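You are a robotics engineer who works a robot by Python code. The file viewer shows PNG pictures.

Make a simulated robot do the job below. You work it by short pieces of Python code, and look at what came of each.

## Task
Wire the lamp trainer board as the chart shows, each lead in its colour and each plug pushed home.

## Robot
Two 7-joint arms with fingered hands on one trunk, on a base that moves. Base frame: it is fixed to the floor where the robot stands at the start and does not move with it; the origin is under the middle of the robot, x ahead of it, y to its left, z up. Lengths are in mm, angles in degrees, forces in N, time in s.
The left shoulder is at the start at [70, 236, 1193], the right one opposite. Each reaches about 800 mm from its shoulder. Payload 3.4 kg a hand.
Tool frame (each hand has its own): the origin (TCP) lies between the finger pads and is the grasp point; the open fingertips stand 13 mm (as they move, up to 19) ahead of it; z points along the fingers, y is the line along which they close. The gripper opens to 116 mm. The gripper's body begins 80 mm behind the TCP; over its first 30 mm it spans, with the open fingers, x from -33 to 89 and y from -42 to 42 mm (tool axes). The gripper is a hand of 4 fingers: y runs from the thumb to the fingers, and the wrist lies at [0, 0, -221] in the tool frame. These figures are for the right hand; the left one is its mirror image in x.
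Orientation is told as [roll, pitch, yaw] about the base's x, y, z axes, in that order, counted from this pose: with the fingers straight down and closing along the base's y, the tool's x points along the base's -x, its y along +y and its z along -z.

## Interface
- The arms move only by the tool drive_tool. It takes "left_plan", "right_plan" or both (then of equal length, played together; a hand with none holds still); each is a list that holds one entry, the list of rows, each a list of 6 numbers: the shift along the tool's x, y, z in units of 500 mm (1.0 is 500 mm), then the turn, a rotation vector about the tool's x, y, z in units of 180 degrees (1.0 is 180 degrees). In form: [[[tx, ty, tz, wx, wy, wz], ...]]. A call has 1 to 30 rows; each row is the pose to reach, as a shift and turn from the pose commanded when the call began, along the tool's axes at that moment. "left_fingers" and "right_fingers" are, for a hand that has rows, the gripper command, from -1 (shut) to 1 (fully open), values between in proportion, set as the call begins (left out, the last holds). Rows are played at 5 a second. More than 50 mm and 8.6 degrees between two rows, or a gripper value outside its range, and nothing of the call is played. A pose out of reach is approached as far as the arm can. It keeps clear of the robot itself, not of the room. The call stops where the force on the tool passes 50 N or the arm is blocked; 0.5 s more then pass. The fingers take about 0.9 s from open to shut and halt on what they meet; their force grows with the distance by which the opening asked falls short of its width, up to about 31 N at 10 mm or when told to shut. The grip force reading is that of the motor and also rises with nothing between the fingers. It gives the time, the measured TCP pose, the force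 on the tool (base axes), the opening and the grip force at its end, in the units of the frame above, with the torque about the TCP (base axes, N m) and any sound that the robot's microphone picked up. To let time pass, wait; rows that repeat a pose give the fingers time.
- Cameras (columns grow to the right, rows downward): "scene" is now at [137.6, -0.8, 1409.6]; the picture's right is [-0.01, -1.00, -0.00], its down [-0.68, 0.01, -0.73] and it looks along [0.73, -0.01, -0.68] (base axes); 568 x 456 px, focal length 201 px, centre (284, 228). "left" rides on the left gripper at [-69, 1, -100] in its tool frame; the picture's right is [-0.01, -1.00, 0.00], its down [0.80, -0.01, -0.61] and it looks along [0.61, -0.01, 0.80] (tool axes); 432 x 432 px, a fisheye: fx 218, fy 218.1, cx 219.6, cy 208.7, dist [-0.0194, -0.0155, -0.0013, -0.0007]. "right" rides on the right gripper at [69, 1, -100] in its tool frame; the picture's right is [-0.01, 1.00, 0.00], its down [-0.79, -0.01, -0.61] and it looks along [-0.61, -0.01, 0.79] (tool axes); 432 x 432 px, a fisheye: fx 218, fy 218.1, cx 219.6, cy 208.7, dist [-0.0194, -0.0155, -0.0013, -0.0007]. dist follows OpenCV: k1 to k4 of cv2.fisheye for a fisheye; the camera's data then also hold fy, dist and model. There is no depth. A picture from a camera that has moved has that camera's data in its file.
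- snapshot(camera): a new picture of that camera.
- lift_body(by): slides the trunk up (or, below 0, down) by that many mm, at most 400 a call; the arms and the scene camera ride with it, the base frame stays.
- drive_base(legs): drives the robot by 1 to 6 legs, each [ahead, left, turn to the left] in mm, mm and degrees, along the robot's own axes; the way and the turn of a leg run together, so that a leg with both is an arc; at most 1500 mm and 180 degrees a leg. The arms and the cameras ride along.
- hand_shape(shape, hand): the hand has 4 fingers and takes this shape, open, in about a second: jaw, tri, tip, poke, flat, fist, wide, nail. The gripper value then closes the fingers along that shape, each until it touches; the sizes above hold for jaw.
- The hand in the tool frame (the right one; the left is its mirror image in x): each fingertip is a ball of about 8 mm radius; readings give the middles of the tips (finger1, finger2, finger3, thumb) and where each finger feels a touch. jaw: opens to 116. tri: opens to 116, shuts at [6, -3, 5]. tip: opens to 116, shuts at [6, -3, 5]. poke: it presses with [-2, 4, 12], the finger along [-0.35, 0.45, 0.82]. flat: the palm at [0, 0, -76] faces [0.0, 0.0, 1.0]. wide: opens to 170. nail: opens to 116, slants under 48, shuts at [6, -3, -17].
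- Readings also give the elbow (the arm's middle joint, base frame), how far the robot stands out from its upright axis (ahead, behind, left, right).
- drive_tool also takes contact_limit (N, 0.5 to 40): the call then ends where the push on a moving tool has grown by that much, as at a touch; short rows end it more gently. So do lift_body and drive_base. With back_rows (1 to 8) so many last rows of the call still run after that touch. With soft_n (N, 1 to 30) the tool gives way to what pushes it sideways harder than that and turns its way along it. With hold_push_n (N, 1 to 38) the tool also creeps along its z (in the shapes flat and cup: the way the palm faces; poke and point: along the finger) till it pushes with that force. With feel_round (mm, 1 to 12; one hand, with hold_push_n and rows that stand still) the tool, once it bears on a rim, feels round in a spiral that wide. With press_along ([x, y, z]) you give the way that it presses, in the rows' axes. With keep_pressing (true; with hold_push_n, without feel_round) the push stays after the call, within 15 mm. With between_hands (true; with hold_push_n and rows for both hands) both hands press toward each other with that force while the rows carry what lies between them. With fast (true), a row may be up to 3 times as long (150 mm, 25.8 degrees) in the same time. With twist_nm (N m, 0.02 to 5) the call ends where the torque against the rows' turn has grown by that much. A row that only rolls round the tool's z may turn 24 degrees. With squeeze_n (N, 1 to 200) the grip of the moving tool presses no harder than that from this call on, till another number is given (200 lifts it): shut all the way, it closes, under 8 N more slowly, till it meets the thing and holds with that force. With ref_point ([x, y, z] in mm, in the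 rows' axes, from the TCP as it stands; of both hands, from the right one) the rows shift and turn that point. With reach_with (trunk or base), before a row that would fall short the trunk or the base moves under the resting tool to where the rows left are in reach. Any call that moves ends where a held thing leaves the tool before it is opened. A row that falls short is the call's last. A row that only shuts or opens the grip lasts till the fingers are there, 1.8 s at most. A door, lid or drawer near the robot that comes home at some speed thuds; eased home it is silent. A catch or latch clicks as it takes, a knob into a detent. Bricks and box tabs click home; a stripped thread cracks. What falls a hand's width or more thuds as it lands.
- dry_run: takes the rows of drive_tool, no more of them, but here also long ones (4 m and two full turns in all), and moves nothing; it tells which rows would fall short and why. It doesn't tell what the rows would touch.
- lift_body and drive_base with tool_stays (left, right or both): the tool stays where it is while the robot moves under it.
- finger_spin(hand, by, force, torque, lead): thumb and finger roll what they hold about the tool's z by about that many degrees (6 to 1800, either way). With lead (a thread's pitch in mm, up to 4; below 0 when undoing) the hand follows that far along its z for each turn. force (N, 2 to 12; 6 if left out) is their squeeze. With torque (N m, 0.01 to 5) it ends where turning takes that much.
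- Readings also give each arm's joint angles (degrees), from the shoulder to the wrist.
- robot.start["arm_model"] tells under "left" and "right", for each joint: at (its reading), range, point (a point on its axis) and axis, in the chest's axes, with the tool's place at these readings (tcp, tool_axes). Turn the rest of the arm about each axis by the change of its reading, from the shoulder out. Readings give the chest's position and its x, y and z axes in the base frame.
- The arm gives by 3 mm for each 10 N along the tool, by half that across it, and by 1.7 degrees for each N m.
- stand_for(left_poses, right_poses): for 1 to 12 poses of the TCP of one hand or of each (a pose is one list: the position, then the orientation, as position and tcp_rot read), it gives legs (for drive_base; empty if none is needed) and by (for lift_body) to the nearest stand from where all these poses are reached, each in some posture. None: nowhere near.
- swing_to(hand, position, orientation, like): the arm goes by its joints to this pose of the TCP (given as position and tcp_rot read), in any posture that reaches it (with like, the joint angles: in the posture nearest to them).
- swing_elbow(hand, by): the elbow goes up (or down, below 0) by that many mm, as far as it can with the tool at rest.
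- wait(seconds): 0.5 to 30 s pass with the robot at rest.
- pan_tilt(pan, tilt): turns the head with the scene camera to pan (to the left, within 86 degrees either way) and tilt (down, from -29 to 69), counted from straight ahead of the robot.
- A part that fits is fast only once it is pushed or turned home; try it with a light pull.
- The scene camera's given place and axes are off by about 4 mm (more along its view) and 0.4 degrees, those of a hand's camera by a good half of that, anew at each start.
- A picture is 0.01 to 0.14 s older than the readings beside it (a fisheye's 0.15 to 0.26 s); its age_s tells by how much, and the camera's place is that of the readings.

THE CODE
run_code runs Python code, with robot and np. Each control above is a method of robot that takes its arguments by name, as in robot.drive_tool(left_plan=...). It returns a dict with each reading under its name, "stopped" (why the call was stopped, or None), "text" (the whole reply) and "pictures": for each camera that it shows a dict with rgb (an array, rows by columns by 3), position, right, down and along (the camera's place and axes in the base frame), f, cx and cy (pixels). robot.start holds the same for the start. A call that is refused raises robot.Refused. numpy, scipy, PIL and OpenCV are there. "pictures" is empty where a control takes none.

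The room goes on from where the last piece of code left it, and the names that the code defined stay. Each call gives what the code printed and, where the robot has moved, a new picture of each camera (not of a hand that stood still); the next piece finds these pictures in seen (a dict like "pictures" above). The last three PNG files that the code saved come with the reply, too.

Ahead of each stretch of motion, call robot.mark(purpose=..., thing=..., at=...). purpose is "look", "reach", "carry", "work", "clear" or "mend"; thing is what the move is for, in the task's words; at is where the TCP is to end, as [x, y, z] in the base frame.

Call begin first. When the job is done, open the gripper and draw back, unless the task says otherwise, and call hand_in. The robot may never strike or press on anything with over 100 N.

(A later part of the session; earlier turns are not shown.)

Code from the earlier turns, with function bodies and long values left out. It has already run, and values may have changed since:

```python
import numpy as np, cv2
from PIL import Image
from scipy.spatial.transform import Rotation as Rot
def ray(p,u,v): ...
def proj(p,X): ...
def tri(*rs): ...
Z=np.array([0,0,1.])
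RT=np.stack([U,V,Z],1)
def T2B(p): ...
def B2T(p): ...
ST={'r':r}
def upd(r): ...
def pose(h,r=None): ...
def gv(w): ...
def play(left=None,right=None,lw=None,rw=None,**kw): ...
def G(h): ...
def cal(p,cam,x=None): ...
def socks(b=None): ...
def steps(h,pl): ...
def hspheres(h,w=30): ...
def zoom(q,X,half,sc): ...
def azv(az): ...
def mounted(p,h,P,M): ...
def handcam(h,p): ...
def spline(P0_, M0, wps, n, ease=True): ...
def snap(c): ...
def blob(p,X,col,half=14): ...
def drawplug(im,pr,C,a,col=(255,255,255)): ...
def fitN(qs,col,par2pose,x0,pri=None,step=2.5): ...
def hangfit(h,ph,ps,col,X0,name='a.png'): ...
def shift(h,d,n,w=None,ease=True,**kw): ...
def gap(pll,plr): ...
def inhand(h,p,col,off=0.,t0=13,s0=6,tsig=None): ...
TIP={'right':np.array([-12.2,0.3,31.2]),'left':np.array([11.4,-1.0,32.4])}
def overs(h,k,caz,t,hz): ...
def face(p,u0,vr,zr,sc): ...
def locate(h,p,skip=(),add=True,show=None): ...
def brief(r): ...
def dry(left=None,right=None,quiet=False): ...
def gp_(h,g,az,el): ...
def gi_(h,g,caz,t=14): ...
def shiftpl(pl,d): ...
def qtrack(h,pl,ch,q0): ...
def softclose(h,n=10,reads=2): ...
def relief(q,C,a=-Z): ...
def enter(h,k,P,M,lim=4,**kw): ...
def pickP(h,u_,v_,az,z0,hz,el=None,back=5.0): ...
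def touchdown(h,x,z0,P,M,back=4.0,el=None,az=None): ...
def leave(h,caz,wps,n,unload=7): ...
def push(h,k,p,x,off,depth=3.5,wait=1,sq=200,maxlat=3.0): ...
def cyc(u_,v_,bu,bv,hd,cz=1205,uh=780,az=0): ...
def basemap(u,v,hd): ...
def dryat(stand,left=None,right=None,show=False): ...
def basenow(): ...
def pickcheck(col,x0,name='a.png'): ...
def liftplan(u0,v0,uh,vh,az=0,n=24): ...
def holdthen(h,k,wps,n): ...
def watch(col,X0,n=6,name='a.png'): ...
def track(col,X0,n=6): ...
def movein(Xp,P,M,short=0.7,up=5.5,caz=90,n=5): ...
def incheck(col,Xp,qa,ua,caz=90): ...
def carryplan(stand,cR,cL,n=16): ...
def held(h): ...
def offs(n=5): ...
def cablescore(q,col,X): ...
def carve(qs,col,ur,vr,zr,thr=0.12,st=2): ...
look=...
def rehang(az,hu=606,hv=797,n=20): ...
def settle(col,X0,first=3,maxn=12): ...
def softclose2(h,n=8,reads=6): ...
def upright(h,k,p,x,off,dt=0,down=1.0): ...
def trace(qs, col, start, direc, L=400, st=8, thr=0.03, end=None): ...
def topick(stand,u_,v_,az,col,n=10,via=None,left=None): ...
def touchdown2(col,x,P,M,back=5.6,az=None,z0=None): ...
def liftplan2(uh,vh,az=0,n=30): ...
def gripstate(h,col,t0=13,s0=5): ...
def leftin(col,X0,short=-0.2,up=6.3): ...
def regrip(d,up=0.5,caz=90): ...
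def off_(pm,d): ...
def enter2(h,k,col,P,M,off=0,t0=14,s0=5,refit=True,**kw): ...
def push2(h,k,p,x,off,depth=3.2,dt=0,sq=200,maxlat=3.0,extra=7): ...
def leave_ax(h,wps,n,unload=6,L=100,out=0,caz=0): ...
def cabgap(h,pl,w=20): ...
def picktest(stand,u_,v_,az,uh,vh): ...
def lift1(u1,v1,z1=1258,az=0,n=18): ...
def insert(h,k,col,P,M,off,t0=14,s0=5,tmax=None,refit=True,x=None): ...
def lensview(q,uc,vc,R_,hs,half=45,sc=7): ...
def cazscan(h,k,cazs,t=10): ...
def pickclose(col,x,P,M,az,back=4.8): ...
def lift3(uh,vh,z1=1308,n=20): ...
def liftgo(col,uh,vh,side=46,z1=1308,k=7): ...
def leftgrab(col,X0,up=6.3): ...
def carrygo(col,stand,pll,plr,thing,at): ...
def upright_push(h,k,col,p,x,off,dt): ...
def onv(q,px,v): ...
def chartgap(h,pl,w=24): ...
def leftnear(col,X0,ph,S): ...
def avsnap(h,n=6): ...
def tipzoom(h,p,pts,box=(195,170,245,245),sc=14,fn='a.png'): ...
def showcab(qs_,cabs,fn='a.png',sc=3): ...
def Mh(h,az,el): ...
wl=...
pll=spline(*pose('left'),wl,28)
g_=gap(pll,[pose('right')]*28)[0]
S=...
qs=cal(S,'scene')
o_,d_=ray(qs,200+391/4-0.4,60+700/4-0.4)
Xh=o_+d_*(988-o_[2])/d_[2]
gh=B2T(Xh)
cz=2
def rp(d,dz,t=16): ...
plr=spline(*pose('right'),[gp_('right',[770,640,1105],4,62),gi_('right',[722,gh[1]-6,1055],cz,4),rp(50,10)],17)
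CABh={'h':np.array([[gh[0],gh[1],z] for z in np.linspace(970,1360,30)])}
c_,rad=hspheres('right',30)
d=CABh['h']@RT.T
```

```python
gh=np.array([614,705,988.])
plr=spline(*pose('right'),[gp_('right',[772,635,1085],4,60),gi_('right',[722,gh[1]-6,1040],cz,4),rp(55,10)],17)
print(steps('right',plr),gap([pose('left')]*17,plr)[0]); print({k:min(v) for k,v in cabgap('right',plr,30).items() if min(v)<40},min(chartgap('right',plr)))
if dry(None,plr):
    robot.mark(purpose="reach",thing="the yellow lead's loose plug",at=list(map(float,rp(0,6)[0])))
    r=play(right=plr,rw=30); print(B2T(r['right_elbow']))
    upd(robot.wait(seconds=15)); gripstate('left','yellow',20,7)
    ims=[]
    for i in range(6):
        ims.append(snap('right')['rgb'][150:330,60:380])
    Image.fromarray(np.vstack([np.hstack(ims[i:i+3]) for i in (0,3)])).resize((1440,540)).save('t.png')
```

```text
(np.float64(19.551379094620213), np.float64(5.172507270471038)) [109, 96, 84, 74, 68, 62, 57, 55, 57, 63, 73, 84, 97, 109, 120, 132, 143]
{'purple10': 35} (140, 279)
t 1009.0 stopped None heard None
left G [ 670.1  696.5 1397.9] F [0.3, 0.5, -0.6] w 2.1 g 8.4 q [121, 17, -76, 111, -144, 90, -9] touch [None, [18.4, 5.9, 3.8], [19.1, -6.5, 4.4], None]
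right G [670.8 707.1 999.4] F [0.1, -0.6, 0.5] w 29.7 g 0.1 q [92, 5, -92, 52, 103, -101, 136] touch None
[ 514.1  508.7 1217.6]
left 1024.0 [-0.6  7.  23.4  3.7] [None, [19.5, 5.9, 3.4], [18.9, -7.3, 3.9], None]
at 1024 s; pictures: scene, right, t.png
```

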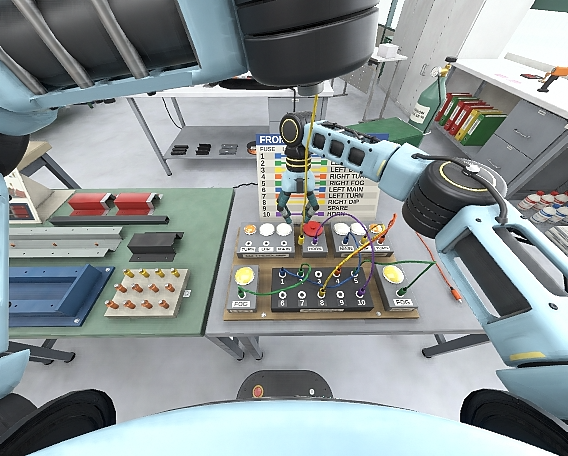

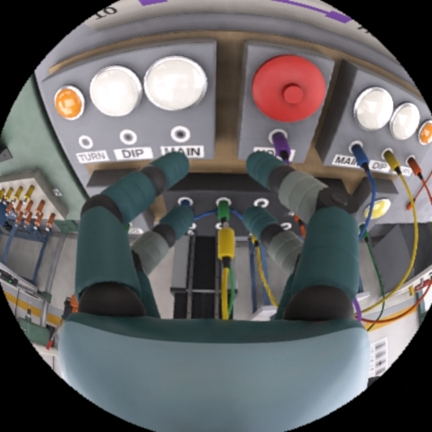

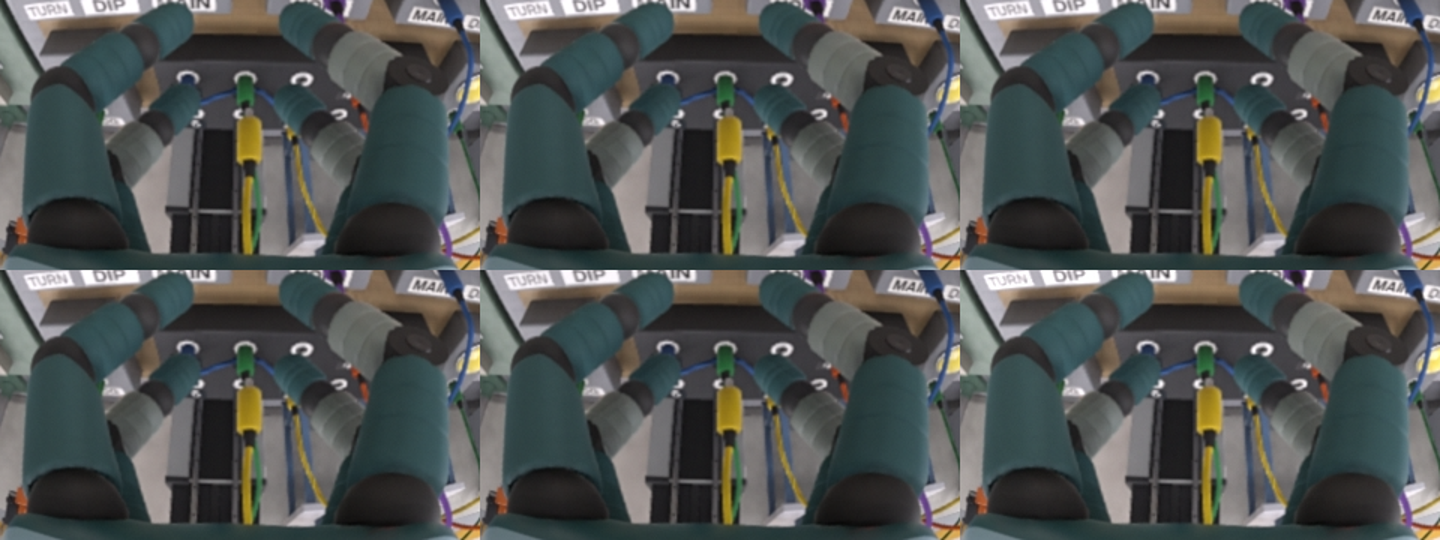

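```python
def settleH(h,col,X0,first=0.5,maxn=9):
    upd(robot.wait(seconds=first)); last=[]
    for i in range(maxn):
        ph=snap(h); q,P,M=handcam(h,ph); b=blob(q,X0,col,30); last.append(b); print(None if b is None else np.round(b,1).tolist(),end=' ')
        if len(last)>=3 and all(x is not None for x in last[-3:]) and np.ptp(last[-3:],axis=0).max()<0.6: break
        upd(robot.wait(seconds=0.5 if i%3<2 else 3))
    print(); return ph
X0=T2B([616,700,985]); ph=settleH('right','yellow',X0); ps=avsnap('scene',3)
qa,P,M=handcam('right',ph); qs=cal(ps,'scene')
Xb,e=tri(ray(qa,*blob(qa,X0,'yellow',30)),ray(qs,*blob(qs,X0,'yellow',10)))
X,P,M=hangfit('right',ph,ps,'yellow',Xb,'b.png')
P2_,M2_=locate('right',ph,add=False)
sk=socks()
for k in ('LD','LM','6','7','3'): print(k,proj(qs,sk[k]))
```

```text
[226.1, 243.9] [226.1, 243.9] [226.1, 243.9] 
blob [611.9 699.4 986.3] [0.3, 0.3] fit [614.9 699.5 988.9] grip now [670.7 707.5 999.2]
rings ['LM', 'LD', 'LT'] corr [-0.5 -1.3  0.1] [-0.02, 0.02, -0.0] rms px 0.05
LD [266.3 243.4]
LM [284.  243.3]
6 [282.7 295. ]
7 [301.9 294.9]
3 [318.5 274.2]
at 1026 s; pictures: scene, b.png
```

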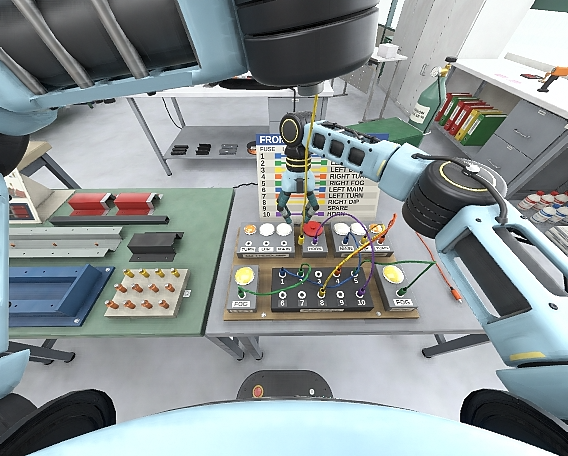

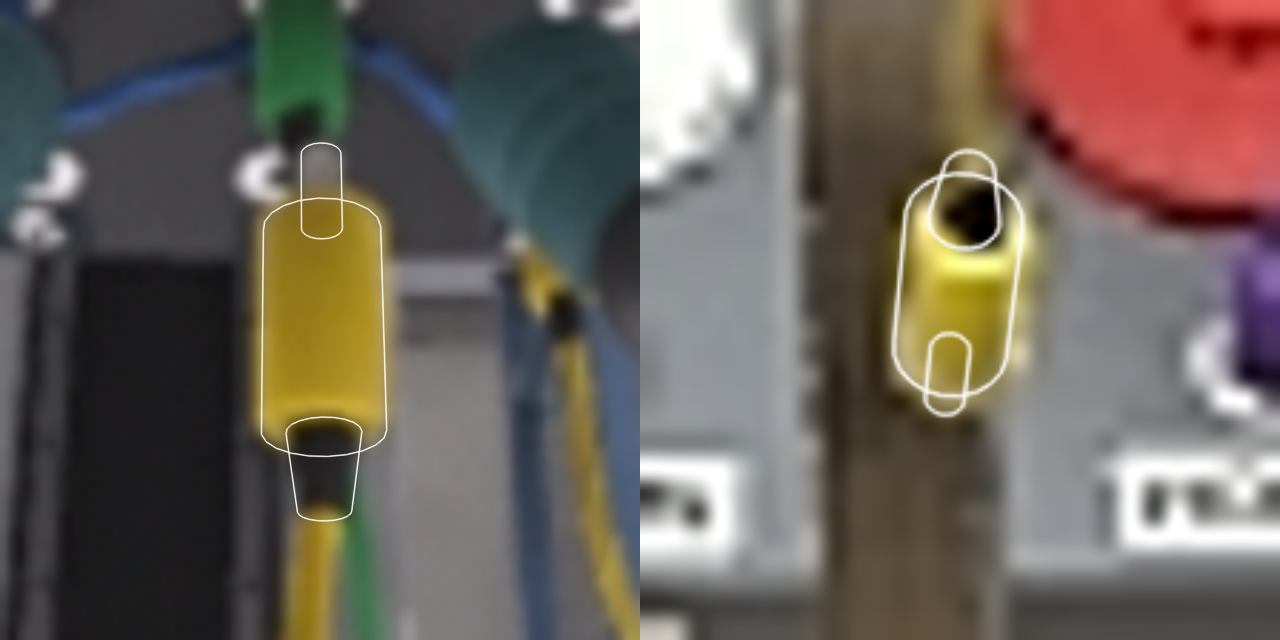

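```python
XP=(Xb+X)/2; d=XP+Z*7.0+azv(cz)*0.5-(P+M@G('right'))
robot.mark(purpose="reach",thing="the yellow lead's loose plug",at=list(map(float,pose('right')[0]+d)))
r=shift('right',d,6); upd(robot.wait(seconds=0.5))
ph2=avsnap('right',3); Pb,Mb=locate('right',ph2,add=False); qb=cal(mounted(ph2,'right',Pb,Mb),'right'); qa2=cal(mounted(ph,'right',P2_,M2_),'right')
g=Pb+Mb@G('right')
xf,im=fitN([qa2,qb],'yellow',lambda x:(T2B(x),-Z),B2T(XP)); Image.fromarray(im).save('a.png')
Xt,e=tri(ray(qa2,*blob(qa2,XP,'yellow',30)),ray(qb,*blob(qb,XP,'yellow',30)))
Xr,e2=tri(ray(qa2,*relief(qa2,XP)),ray(qb,*relief(qb,XP)))
print('grip',B2T(g),'fit',xf,'blob',B2T(Xt),e,'boot',B2T(Xr-Z*16.5),e2,'XP',B2T(XP))
```

```text
t 1027.3 stopped None heard None
left G [ 670.1  696.3 1397.9] F [0.0, 0.2, -1.1] w 2.1 g 8.1 q [121, 17, -76, 111, -144, 90, -9] touch [None, [18.4, 6.2, 4.2], [18.6, -7.8, 4.4], None]
right G [615.2 699.7 992.8] F [0.1, -0.3, -0.4] w 29.7 g 0.1 q [90, 17, -91, 76, 104, -98, 149] touch None
rings ['LM', 'LD', 'LT'] corr [-0.9 -0.7  0.2] [-0.01, 0.02, -0.01] rms px 0.05
grip [613.6 698.9 993.5] fit [617.  698.2 990.3] blob [619.9 698.4 990.7] [0.4, 0.4] boot [598.1 705.1 981.5] [1.9, 1.9] XP [613.4 699.4 987.6]
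at 1028 s; pictures: scene, right, a.png
```

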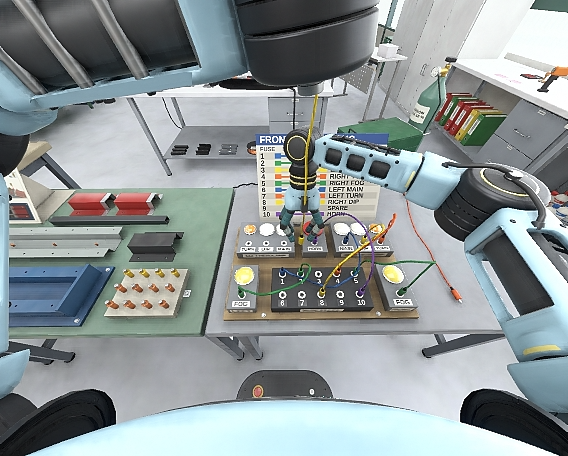

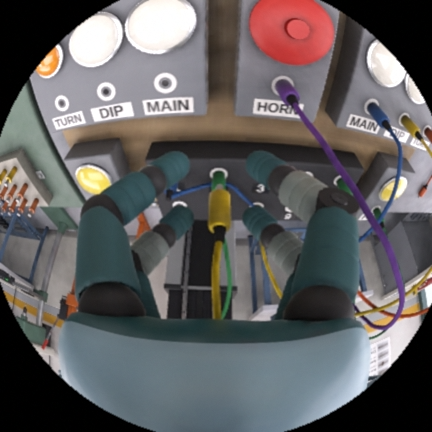

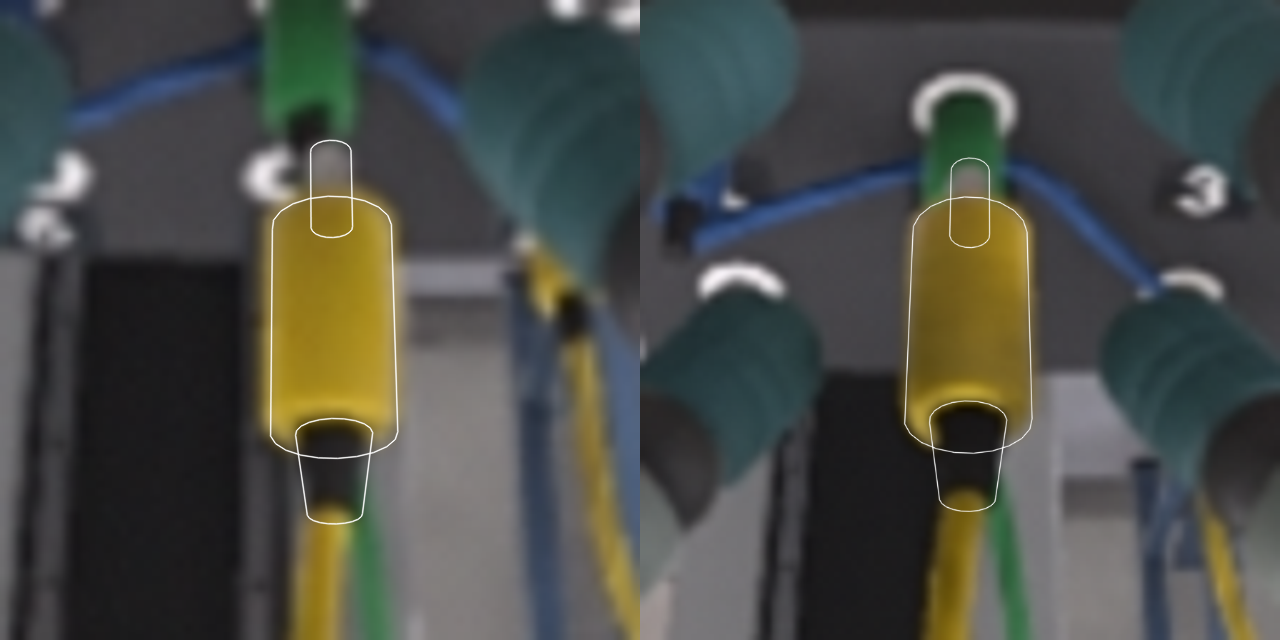

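```python
ps=avsnap('scene',8); qs=cal(ps,'scene'); sk=socks()
def ringpx(q,X):
    im,pr=zoom(q,X,8,10); f=im.astype(float).min(2); c=pr(X); yy,xx=np.indices(f.shape); rad=13*q['f']/np.dot(X-q['position'],q['along'])*10
    for it in range(4):
        reg=np.hypot(xx-c[0],(yy-c[1])*1.1)<rad; bg=np.percentile(f[reg],15); hi=np.percentile(f[reg],92); w=np.clip((f-bg)/(hi-bg)-0.45,0,0.4)*reg
        c=np.array([(w*xx).sum(),(w*yy).sum()])/w.sum()
    return (c-pr(X))/10
for k in ('LT','LD','LM','6','7','3','9'): print(k,np.round(ringpx(qs,sk[k]),2).tolist(),end='; ')
print()
ims=[]
for cand in([612,699,986],[614.5,699,988],[617,698.5,990.3]):
    im,pr=zoom(qs,T2B([614,699,990]),20,12); drawplug(im,pr,T2B(cand),-Z)
    for sy in(-1,1):
        for sx in(-19,19):
            c=Pb+Mb@[sx,sy*23,4]; t=pr(c); cv2.circle(im,(int(t[0]),int(t[1])),int(8*201/520*12),(255,0,255),1)
    ims.append(im)
Image.fromarray(np.hstack(ims)).save('a.png'); print(ST['r']['right_fingertips'])
```

```text
LT [0.13, 0.24]; LD [-0.19, 0.06]; LM [0.06, 0.09]; 6 [0.03, -0.03]; 7 [-0.03, -0.01]; 3 [-0.04, -0.03]; 9 [0.02, 0.1]; 
[[18.6, 22.5, 4.7], [-19.4, 22.8, 5.6], [-19.2, -22.1, 5.3], [19.1, -23.6, 5.0]]
at 1028 s; pictures: a.png
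```

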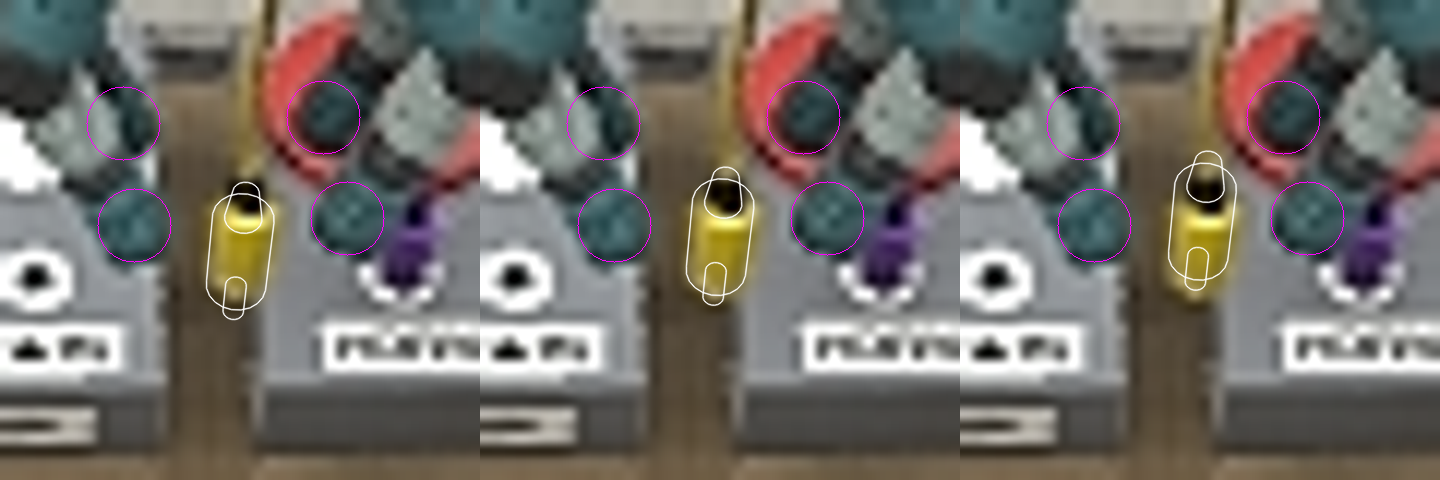

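```python
r=shift('right',azv(cz)*0.2+Z*1.2,2,w=19,ease=False); upd(robot.wait(seconds=0.5))
ph3=snap('right'); Pc,Mc=locate('right',ph3,add=False); print(B2T(Pc+Mc@G('right')))
offR=softclose2('right',10,7)
p=snap('right'); xr,tipr,a,im=inhand('right',p,'yellow',offR or 0,16,5,3); print(xr,tipr); Image.fromarray(im).save('a.png'); gripstate('left','yellow',22,7)
```

```text
t 1028.6 stopped None heard None
left G [ 670.   696.3 1397.9] F [0.1, -0.1, -1.1] w 2.1 g 8.2 q [121, 17, -76, 111, -144, 90, -9] touch [None, [18.6, 6.1, 3.9], [18.9, -7.1, 3.6], None]
right G [614.7 699.7 993.3] F [0.2, 0.0, 0.6] w 18.9 g 0.0 q [90, 17, -90, 77, 104, -98, 149] touch None
rings ['LM', 'LD', 'LT'] corr [-0.4 -1.   0. ] [-0.02, 0.02, -0.02] rms px 0.05
[613.9 699.  993.7]
grip 9.6 per read [-3.4, -3.0, -3.6, -2.7, -2.9, -2.9, -3.0, -4.1] off -3.22 tips x 19.02
[ 0.2  4.3 18.6  1.8] [-13.5   1.   30.4]
left 1035.6 [-0.6  7.1 23.7  3.6] [None, [18.8, 6.3, 3.8], [18.7, -7.0, 3.8], None]
at 1036 s; pictures: scene, right, a.png
```

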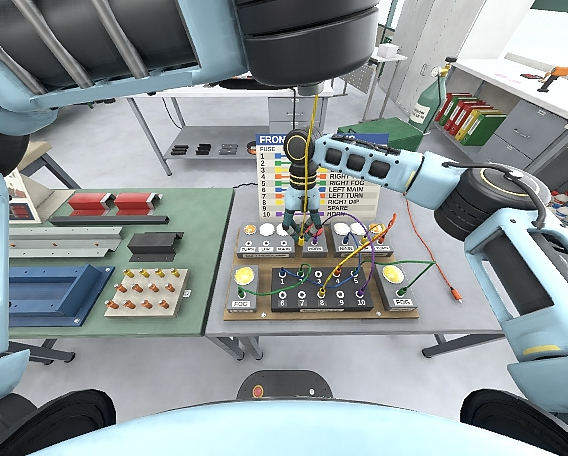

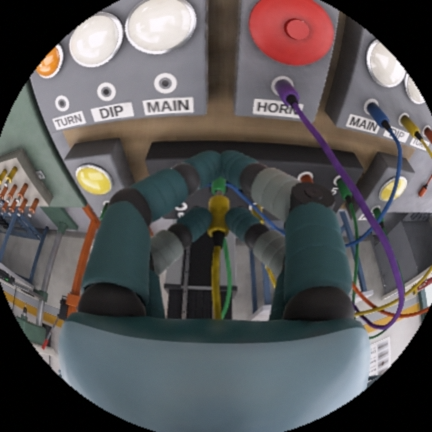

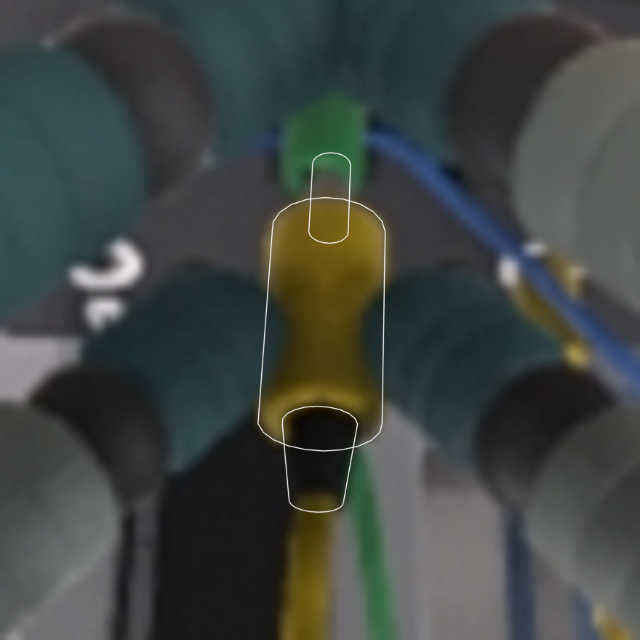

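```python
robot.mark(purpose="mend",thing="the yellow lead's loose plug",at=list(map(float,pose('right')[0]-azv(cz)*3)))
r=shift('right',azv(cz)*-2.9+Z*1.2,2,w=19,ease=False); upd(robot.wait(seconds=2))
ph3=snap('right'); Pc,Mc=locate('right',ph3,add=False); print(B2T(Pc+Mc@G('right')))
qc=cal(mounted(ph3,'right',Pc,Mc),'right'); print(blob(qc,XP,'yellow',30))
for i in range(2):
    upd(robot.wait(seconds=0.5)); print(blob(cal(mounted(snap('right'),'right',Pc,Mc),'right'),XP,'yellow',30))
```

```text
t 1036.6 stopped None heard None
left G [ 670.   696.3 1397.9] F [0.4, 0.4, 0.1] w 2.1 g 8.3 q [121, 17, -76, 111, -144, 90, -9] touch [None, [19.3, 6.2, 3.7], [18.6, -7.2, 4.7], None]
right G [611.  700.1 996.9] F [-0.8, 0.6, 0.9] w 18.7 g 0.1 q [90, 17, -90, 78, 104, -98, 149] touch None
rings ['6', 'LM', 'LD', 'LT'] corr [ 0.3 -0.6  0.1] [-0.03, 0.0, 0.04] rms px 0.11
[610.9 698.7 996.5]
[224.  205.6]
[223.9 205.4]
[224.1 205.2]
at 1040 s; pictures: scene, right
```

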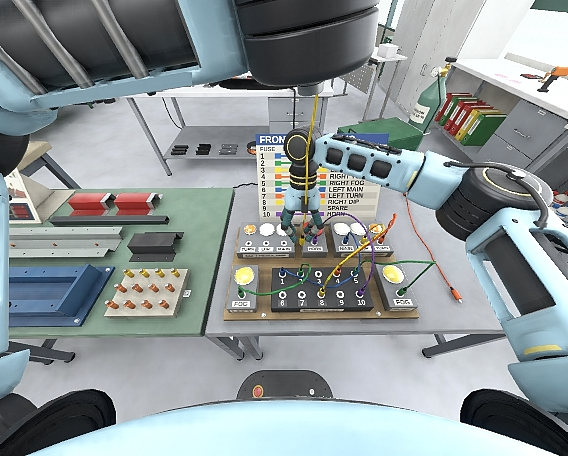

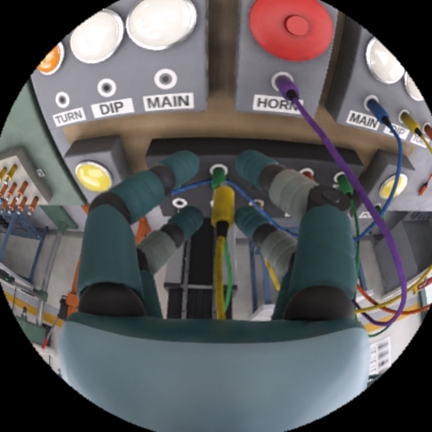

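```python
ps=avsnap('scene',6); qs=cal(ps,'scene'); ph3=avsnap('right',3); qc=cal(mounted(ph3,'right',Pc,Mc),'right')
Xn,e=tri(ray(qc,*blob(qc,XP,'yellow',30)),ray(qs,*blob(qs,XP,'yellow',10))); print(B2T(Xn),e,'grip',B2T(Pc+Mc@G('right')))
xf,im=fitN([qc,qs],'yellow',lambda x:(T2B(x),-Z),B2T(Xn)); print(xf); Image.fromarray(im).save('a.png')
print(inhand('right',ph3,'yellow',0,16,7,3)[0]); print(B2T(ST['r']['right_elbow']))
```

```text
[611.9 695.7 986.5] [0.7, 0.7] grip [610.9 698.7 996.5]
[612.7 695.8 988.7]
[ 2.7  9.7 17.3  4.1]
[ 512.9  453.3 1207.1]
at 1040 s; pictures: a.png
```

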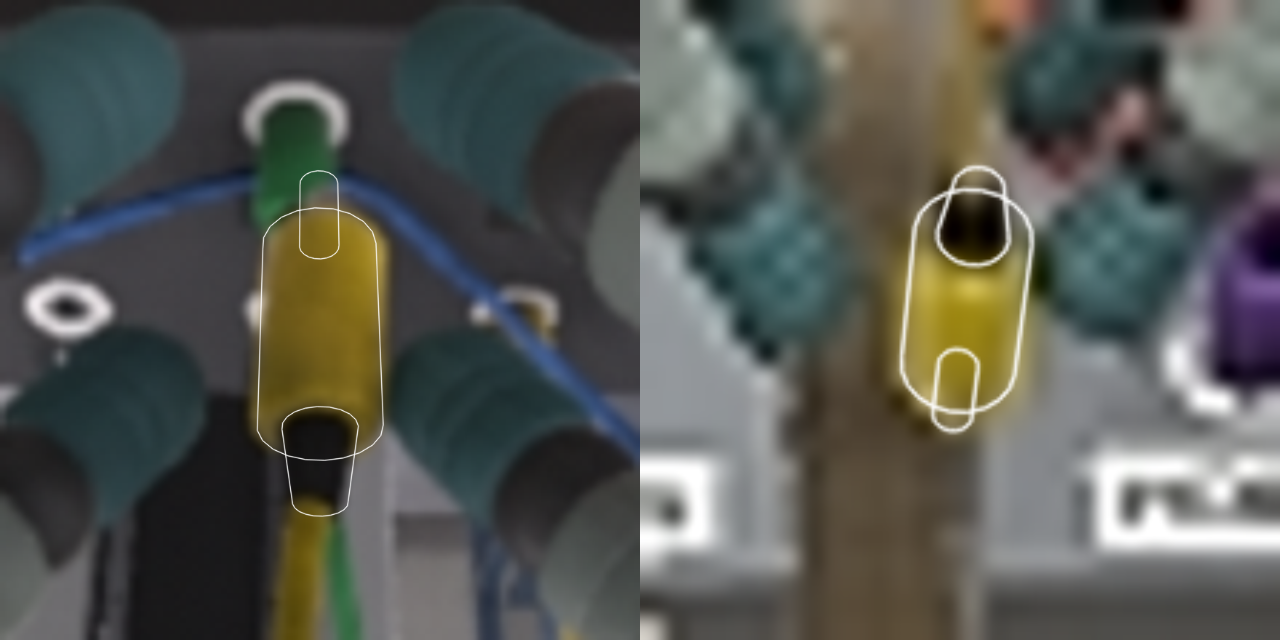

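```python
r=shift('right',T2B([0.3,-1.2,0])-Z*2.6,2,ease=False); upd(robot.wait(seconds=0.5))
ph3=snap('right'); Pc,Mc=locate('right',ph3,add=False); print(B2T(Pc+Mc@G('right'))); xx=inhand('right',ph3,'yellow',0,16,7,3)[0]; print(xx)
if 5.2<xx[1]<8.6:
    offR=softclose2('right',10,7)
    p=snap('right'); xr,tipr,a,im=inhand('right',p,'yellow',offR or 0,16,5,3); print(xr,tipr); Image.fromarray(im).save('a.png'); gripstate('left','yellow',22,7)
```

```text
t 1041.0 stopped None heard None
left G [ 670.   696.2 1397.9] F [0.3, -0.1, -0.4] w 2.1 g 8.2 q [121, 17, -76, 111, -144, 90, -9] touch [None, [19.4, 5.3, 3.9], [19.0, -7.1, 3.5], None]
right G [610.6 698.5 994.4] F [0.1, -0.9, 0.6] w 18.4 g 0.1 q [90, 17, -90, 78, 104, -98, 149] touch None
rings ['6', 'LM', 'LD', 'LT'] corr [-0.2 -1.4  0.4] [-0.04, 0.04, 0.07] rms px 0.14
[610.3 697.6 993.3]
[ 2.3  6.6 17.7  4.2]
grip 10.3 per read [3.2, 3.5, 3.0, 2.0, 4.3, 2.6, 2.7, 3.0] off 3.05 tips x 19.2
[ 1.2  5.3 17.7  1.6] [-7.6  2.  29.5]
left 1046.4 [-0.6  7.  24.5  3.7] [None, [19.7, 6.5, 3.8], [18.4, -7.1, 4.0], None]
at 1046 s; pictures: scene, right, a.png
```

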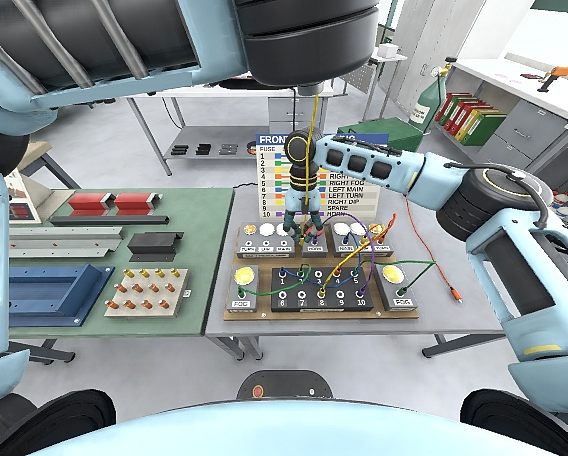

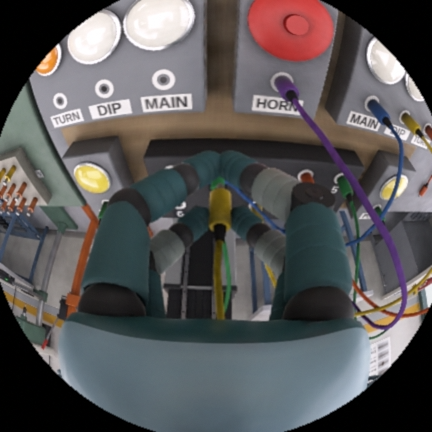

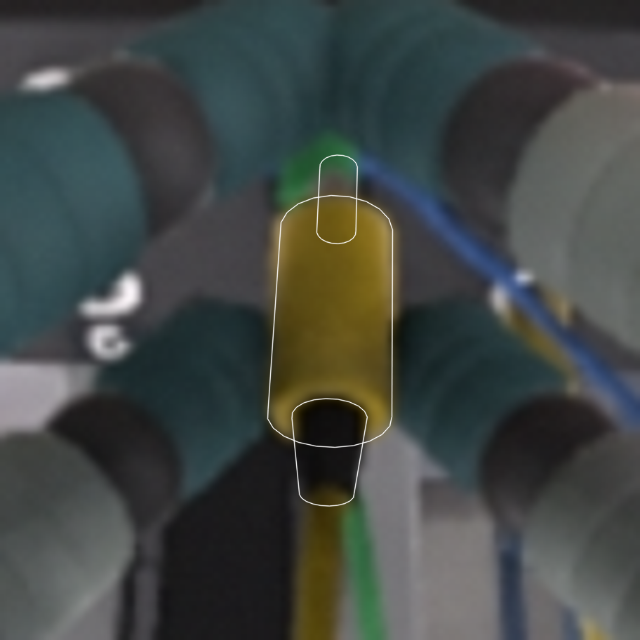

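```python
def wherenow(h,n=3):
    ph=avsnap(h,n); Pc,Mc=locate(h,ph,add=False,skip=('6',)); return ph,Pc,Mc,B2T(Pc+Mc@G(h))
ph3,Pc,Mc,g=wherenow('right'); print(g)
r=shift('right',T2B([1.7,-0.5,0])+Z*0.3,2,w=19,ease=False); upd(robot.wait(seconds=1.5))
ph3,Pc,Mc,g=wherenow('right'); print(g, inhand('right',ph3,'yellow',0,16,7,3)[0])
```

```text
rings ['LM', 'LD', 'LT'] corr [-0.5 -1.2 -0. ] [-0.02, 0.02, -0.02] rms px 0.04
[610.2 697.9 993.2]
t 1047.5 stopped None heard None
left G [ 670.   696.2 1397.9] F [0.1, 0.4, -0.4] w 2.1 g 7.8 q [121, 17, -76, 111, -144, 90, -9] touch [None, [18.5, 5.5, 3.6], [19.3, -6.9, 4.2], None]
right G [612.4 698.8 994.3] F [-0.2, 1.1, -0.9] w 18.9 g 0.2 q [90, 17, -90, 78, 104, -98, 149] touch None
rings ['LM', 'LD', 'LT'] corr [-0.7 -0.6  0. ] [-0.02, 0.02, -0.02] rms px 0.06
[611.6 697.7 993.8] [ 2.3  6.7 16.8  3.9]
at 1049 s; pictures: scene, right
```

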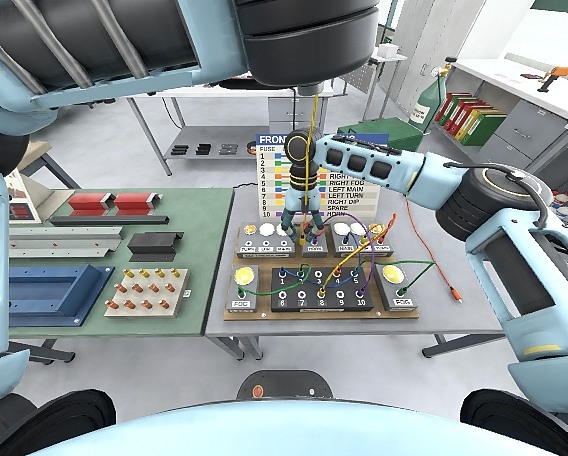

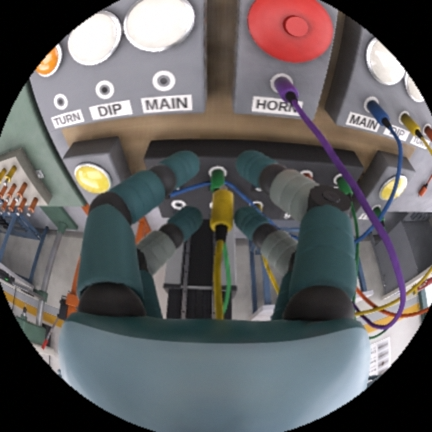

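```python
offR=softclose2('right',10,7)
p=snap('right'); xr,tipr,a,im=inhand('right',p,'yellow',offR or 0,16,5,3); print(xr,tipr); Image.fromarray(im).save('a.png'); gripstate('left','yellow',22,7)
```

```text
grip 9.9 per read [1.2, 0.9, 1.3, 1.3, 1.7, 2.2, 2.2, -0.2] off 1.31 tips x 19.05
[ 1.   6.3 17.3  2.3] [-9.2  2.1 31. ]
left 1054.4 [-0.6  7.  24.8  3.5] [None, [18.6, 6.0, 4.7], [18.9, -6.9, 3.8], None]
at 1054 s; pictures: scene, right, a.png
```

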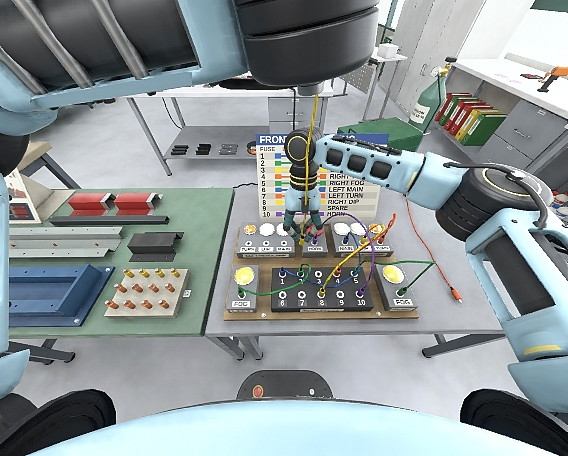

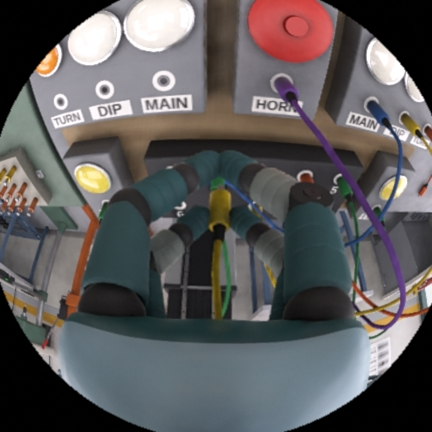

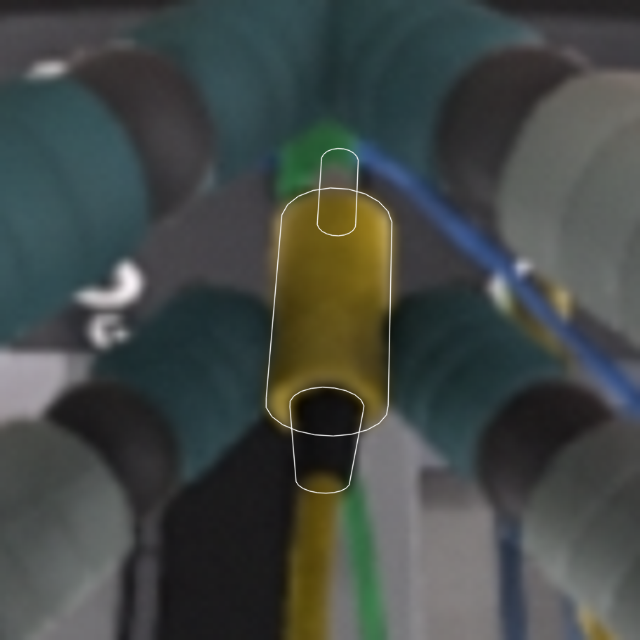

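```python
TIP['right']=np.array([-10.0,2.0,31.])
cL=gi_('left',[468,752,1112],128,14)
PL0,ML0=pose('left'); n=24
rl=Rot.from_matrix(ML0.T@cL[1]).as_rotvec(); print(np.degrees(np.linalg.norm(rl)))
w0=PL0-221.4*ML0[:,2]; w1=cL[0]-221.4*cL[1][:,2]; print(B2T(w0),B2T(w1))
pll=[]
for t in np.arange(1,n+1)/n:
    a=0.8*t+0.2*(3*t*t-2*t**3); m=ML0@Rot.from_rotvec(rl*a).as_matrix(); pll.append((w0+(w1-w0)*a+221.4*m[:,2]-Z*35*np.sin(np.pi*a)*(1-a),m))
plr=holdthen('right',9,[gi_('right',[592,668,990],6,16),off_(overs('right','3',9,16,42),T2B([8,3,0])),overs('right','3',9,16,18)],n)
print(steps('left',pll),steps('right',plr)); print(gap(pll,plr))
print({k:v for k,v in cabgap('right',plr,14).items() if min(v)<20}); print({k:min(v) for k,v in cabgap('left',pll,14).items() if min(v)<50})
print(dry(pll,plr))
for a,b in list(zip(pll,plr))[1::2]: print(B2T(a[0]+a[1]@G('left')),B2T(a[1][:,2]*100),B2T(a[1][:,0]*100),B2T(b[0]+b[1]@G('right')))
```

```text
154.6811251449936
[ 447.   735.2 1416.8] [ 422.9  809.7 1327.1]
(np.float64(23.147269099731066), np.float64(7.085075842144817)) (np.float64(7.932788703437932), np.float64(0.7942819517241202))
([121, 109, 97, 85, 75, 67, 63, 62, 64, 71, 81, 90, 97, 103, 109, 114, 118, 121, 123, 125, 126, 126, 126, 127], [395, 381, 367, 352, 337, 322, 308, 293, 279, 268, 259, 251, 245, 239, 233, 228, 224, 221, 219, 216, 214, 214, 214, 215])
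{'green2': [56, 56, 56, 56, 56, 56, 56, 56, 56, 52, 49, 45, 41, 37, 33, 29, 24, 21, 19, 16, 13, 11, 10, 10], 'purple10': [24, 24, 24, 24, 24, 24, 24, 24, 24, 20, 15, 10, 5, 3, 3, 6, 7, 6, 8, 11, 14, 17, 19, 16]}
{'green2': 37}
True
[ 669.4  723.4 1370.4] [99.6 -6.4 -6.2] [ -7.  -13.1 -98.9] [612.5 698.7 994.3]
[ 664.7  750.6 1338.8] [ 98.8   4.3 -14.7] [-12.9 -28.4 -95. ] [612.5 698.7 994.3]
[ 655.   775.9 1304.4] [ 95.7  14.1 -25.2] [-16.6 -44.7 -87.9] [612.5 698.7 994.3]
[ 640.1  797.1 1269. ] [ 90.2  22.  -37.3] [-17.3 -60.6 -77.6] [612.5 698.7 994.3]
[ 620.5  812.4 1234.5] [ 82.2  27.  -50.2] [-14.8 -75.  -64.5] [609.9 693.3 994.2]
[ 597.1  820.6 1202.7] [ 72.3  28.5 -62.9] [ -8.8 -86.5 -49.4] [603.6 681.7 993.2]
[ 571.5  821.3 1175.1] [ 61.3  26.5 -74.5] [  0.2 -94.3 -33.4] [595.6 671.2 991. ]
[ 545.6  815.  1152.5] [ 49.8  21.1 -84.1] [ 11.4 -97.8 -17.7] [585.3 663.4 987. ]
[ 521.   803.1 1135.2] [ 38.9  12.8 -91.2] [ 24.  -97.   -3.5] [573.9 656.5 978.3]
[ 499.4  787.3 1123.2] [ 29.1   2.8 -95.6] [ 36.8 -92.6   8.5] [565.9 652.4 968.1]
[ 481.6  769.6 1115.7] [ 21.1  -8.2 -97.4] [ 49.  -85.4  17.8] [561.1 650.6 956.8]
[ 468.  752. 1112.] [ 14.9 -19.1 -97. ] [ 59.7 -76.5  24.2] [558.7 649.7 945.4]
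at 1054 s; pictures: scene
```

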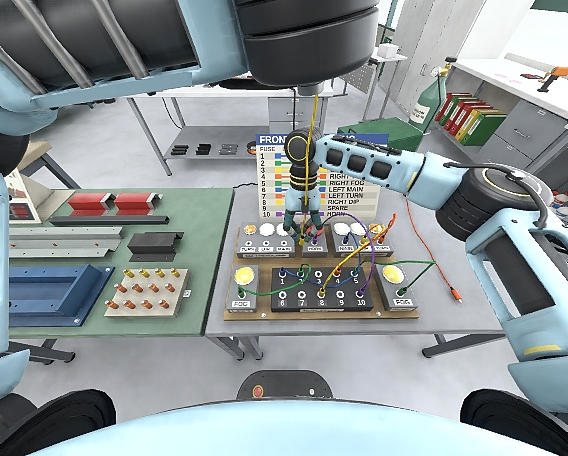

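```python
robot.mark(purpose="carry",thing="yellow plug to fuse 3",at=list(map(float,plr[-1][0])))
r=play(left=pll,right=plr)
if held('left') and held('right'):
    o=offs(3)
    pR,xr,PR,MR,im=look('right','yellow',o['right']-0.5,18,6); print(B2T(PR+MR@TIP['right']-socks()['3']))
    L_=look('left','yellow',o['left'],25,7); Image.fromarray(np.vstack([im,L_[4]])).save('a.png')
S=snap('scene'); Image.fromarray(S['rgb'][130:330,200:420]).resize((990,900),Image.LANCZOS).save('b.png')
```

```text
t 1060.7 stopped None heard None
left G [ 467.   752.7 1110.8] F [-0.9, -0.3, 0.5] w 2.1 g 8.1 q [125, 36, -91, 136, -67, 74, 138] touch [None, [19.0, 6.0, 4.2], [19.3, -6.6, 4.1], None]
right G [557.4 648.7 944.8] F [-0.8, -0.7, -0.3] w 0.0 g 9.9 q [87, 30, -95, 97, 100, -92, 148] touch [None, [-18.1, 7.8, 5.0], [-19.0, -6.6, 5.2], None]
left mean [19.02, 6.68, 3.7] off -0.0
right mean [18.32, 6.95, 4.9] off 1.4
right x [ 1.   6.1 16.5  1.5] tip [-10.    1.7  31.2]
rings [] corr [0. 0. 0.] [0.0, 0.0, 0.0] rms px None
[-1.2 -0.7 17. ]
left x [-0.8  6.5 25.3  3. ] tip [ 6.7  0.6 30.2]
rings ['LM', 'LD', 'LT'] corr [-0.7 -0.3 -0.4] [-0.01, 0.06, -0.0] rms px 0.05
at 1062 s; pictures: scene, right, left, t.png, a.png, b.png
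```

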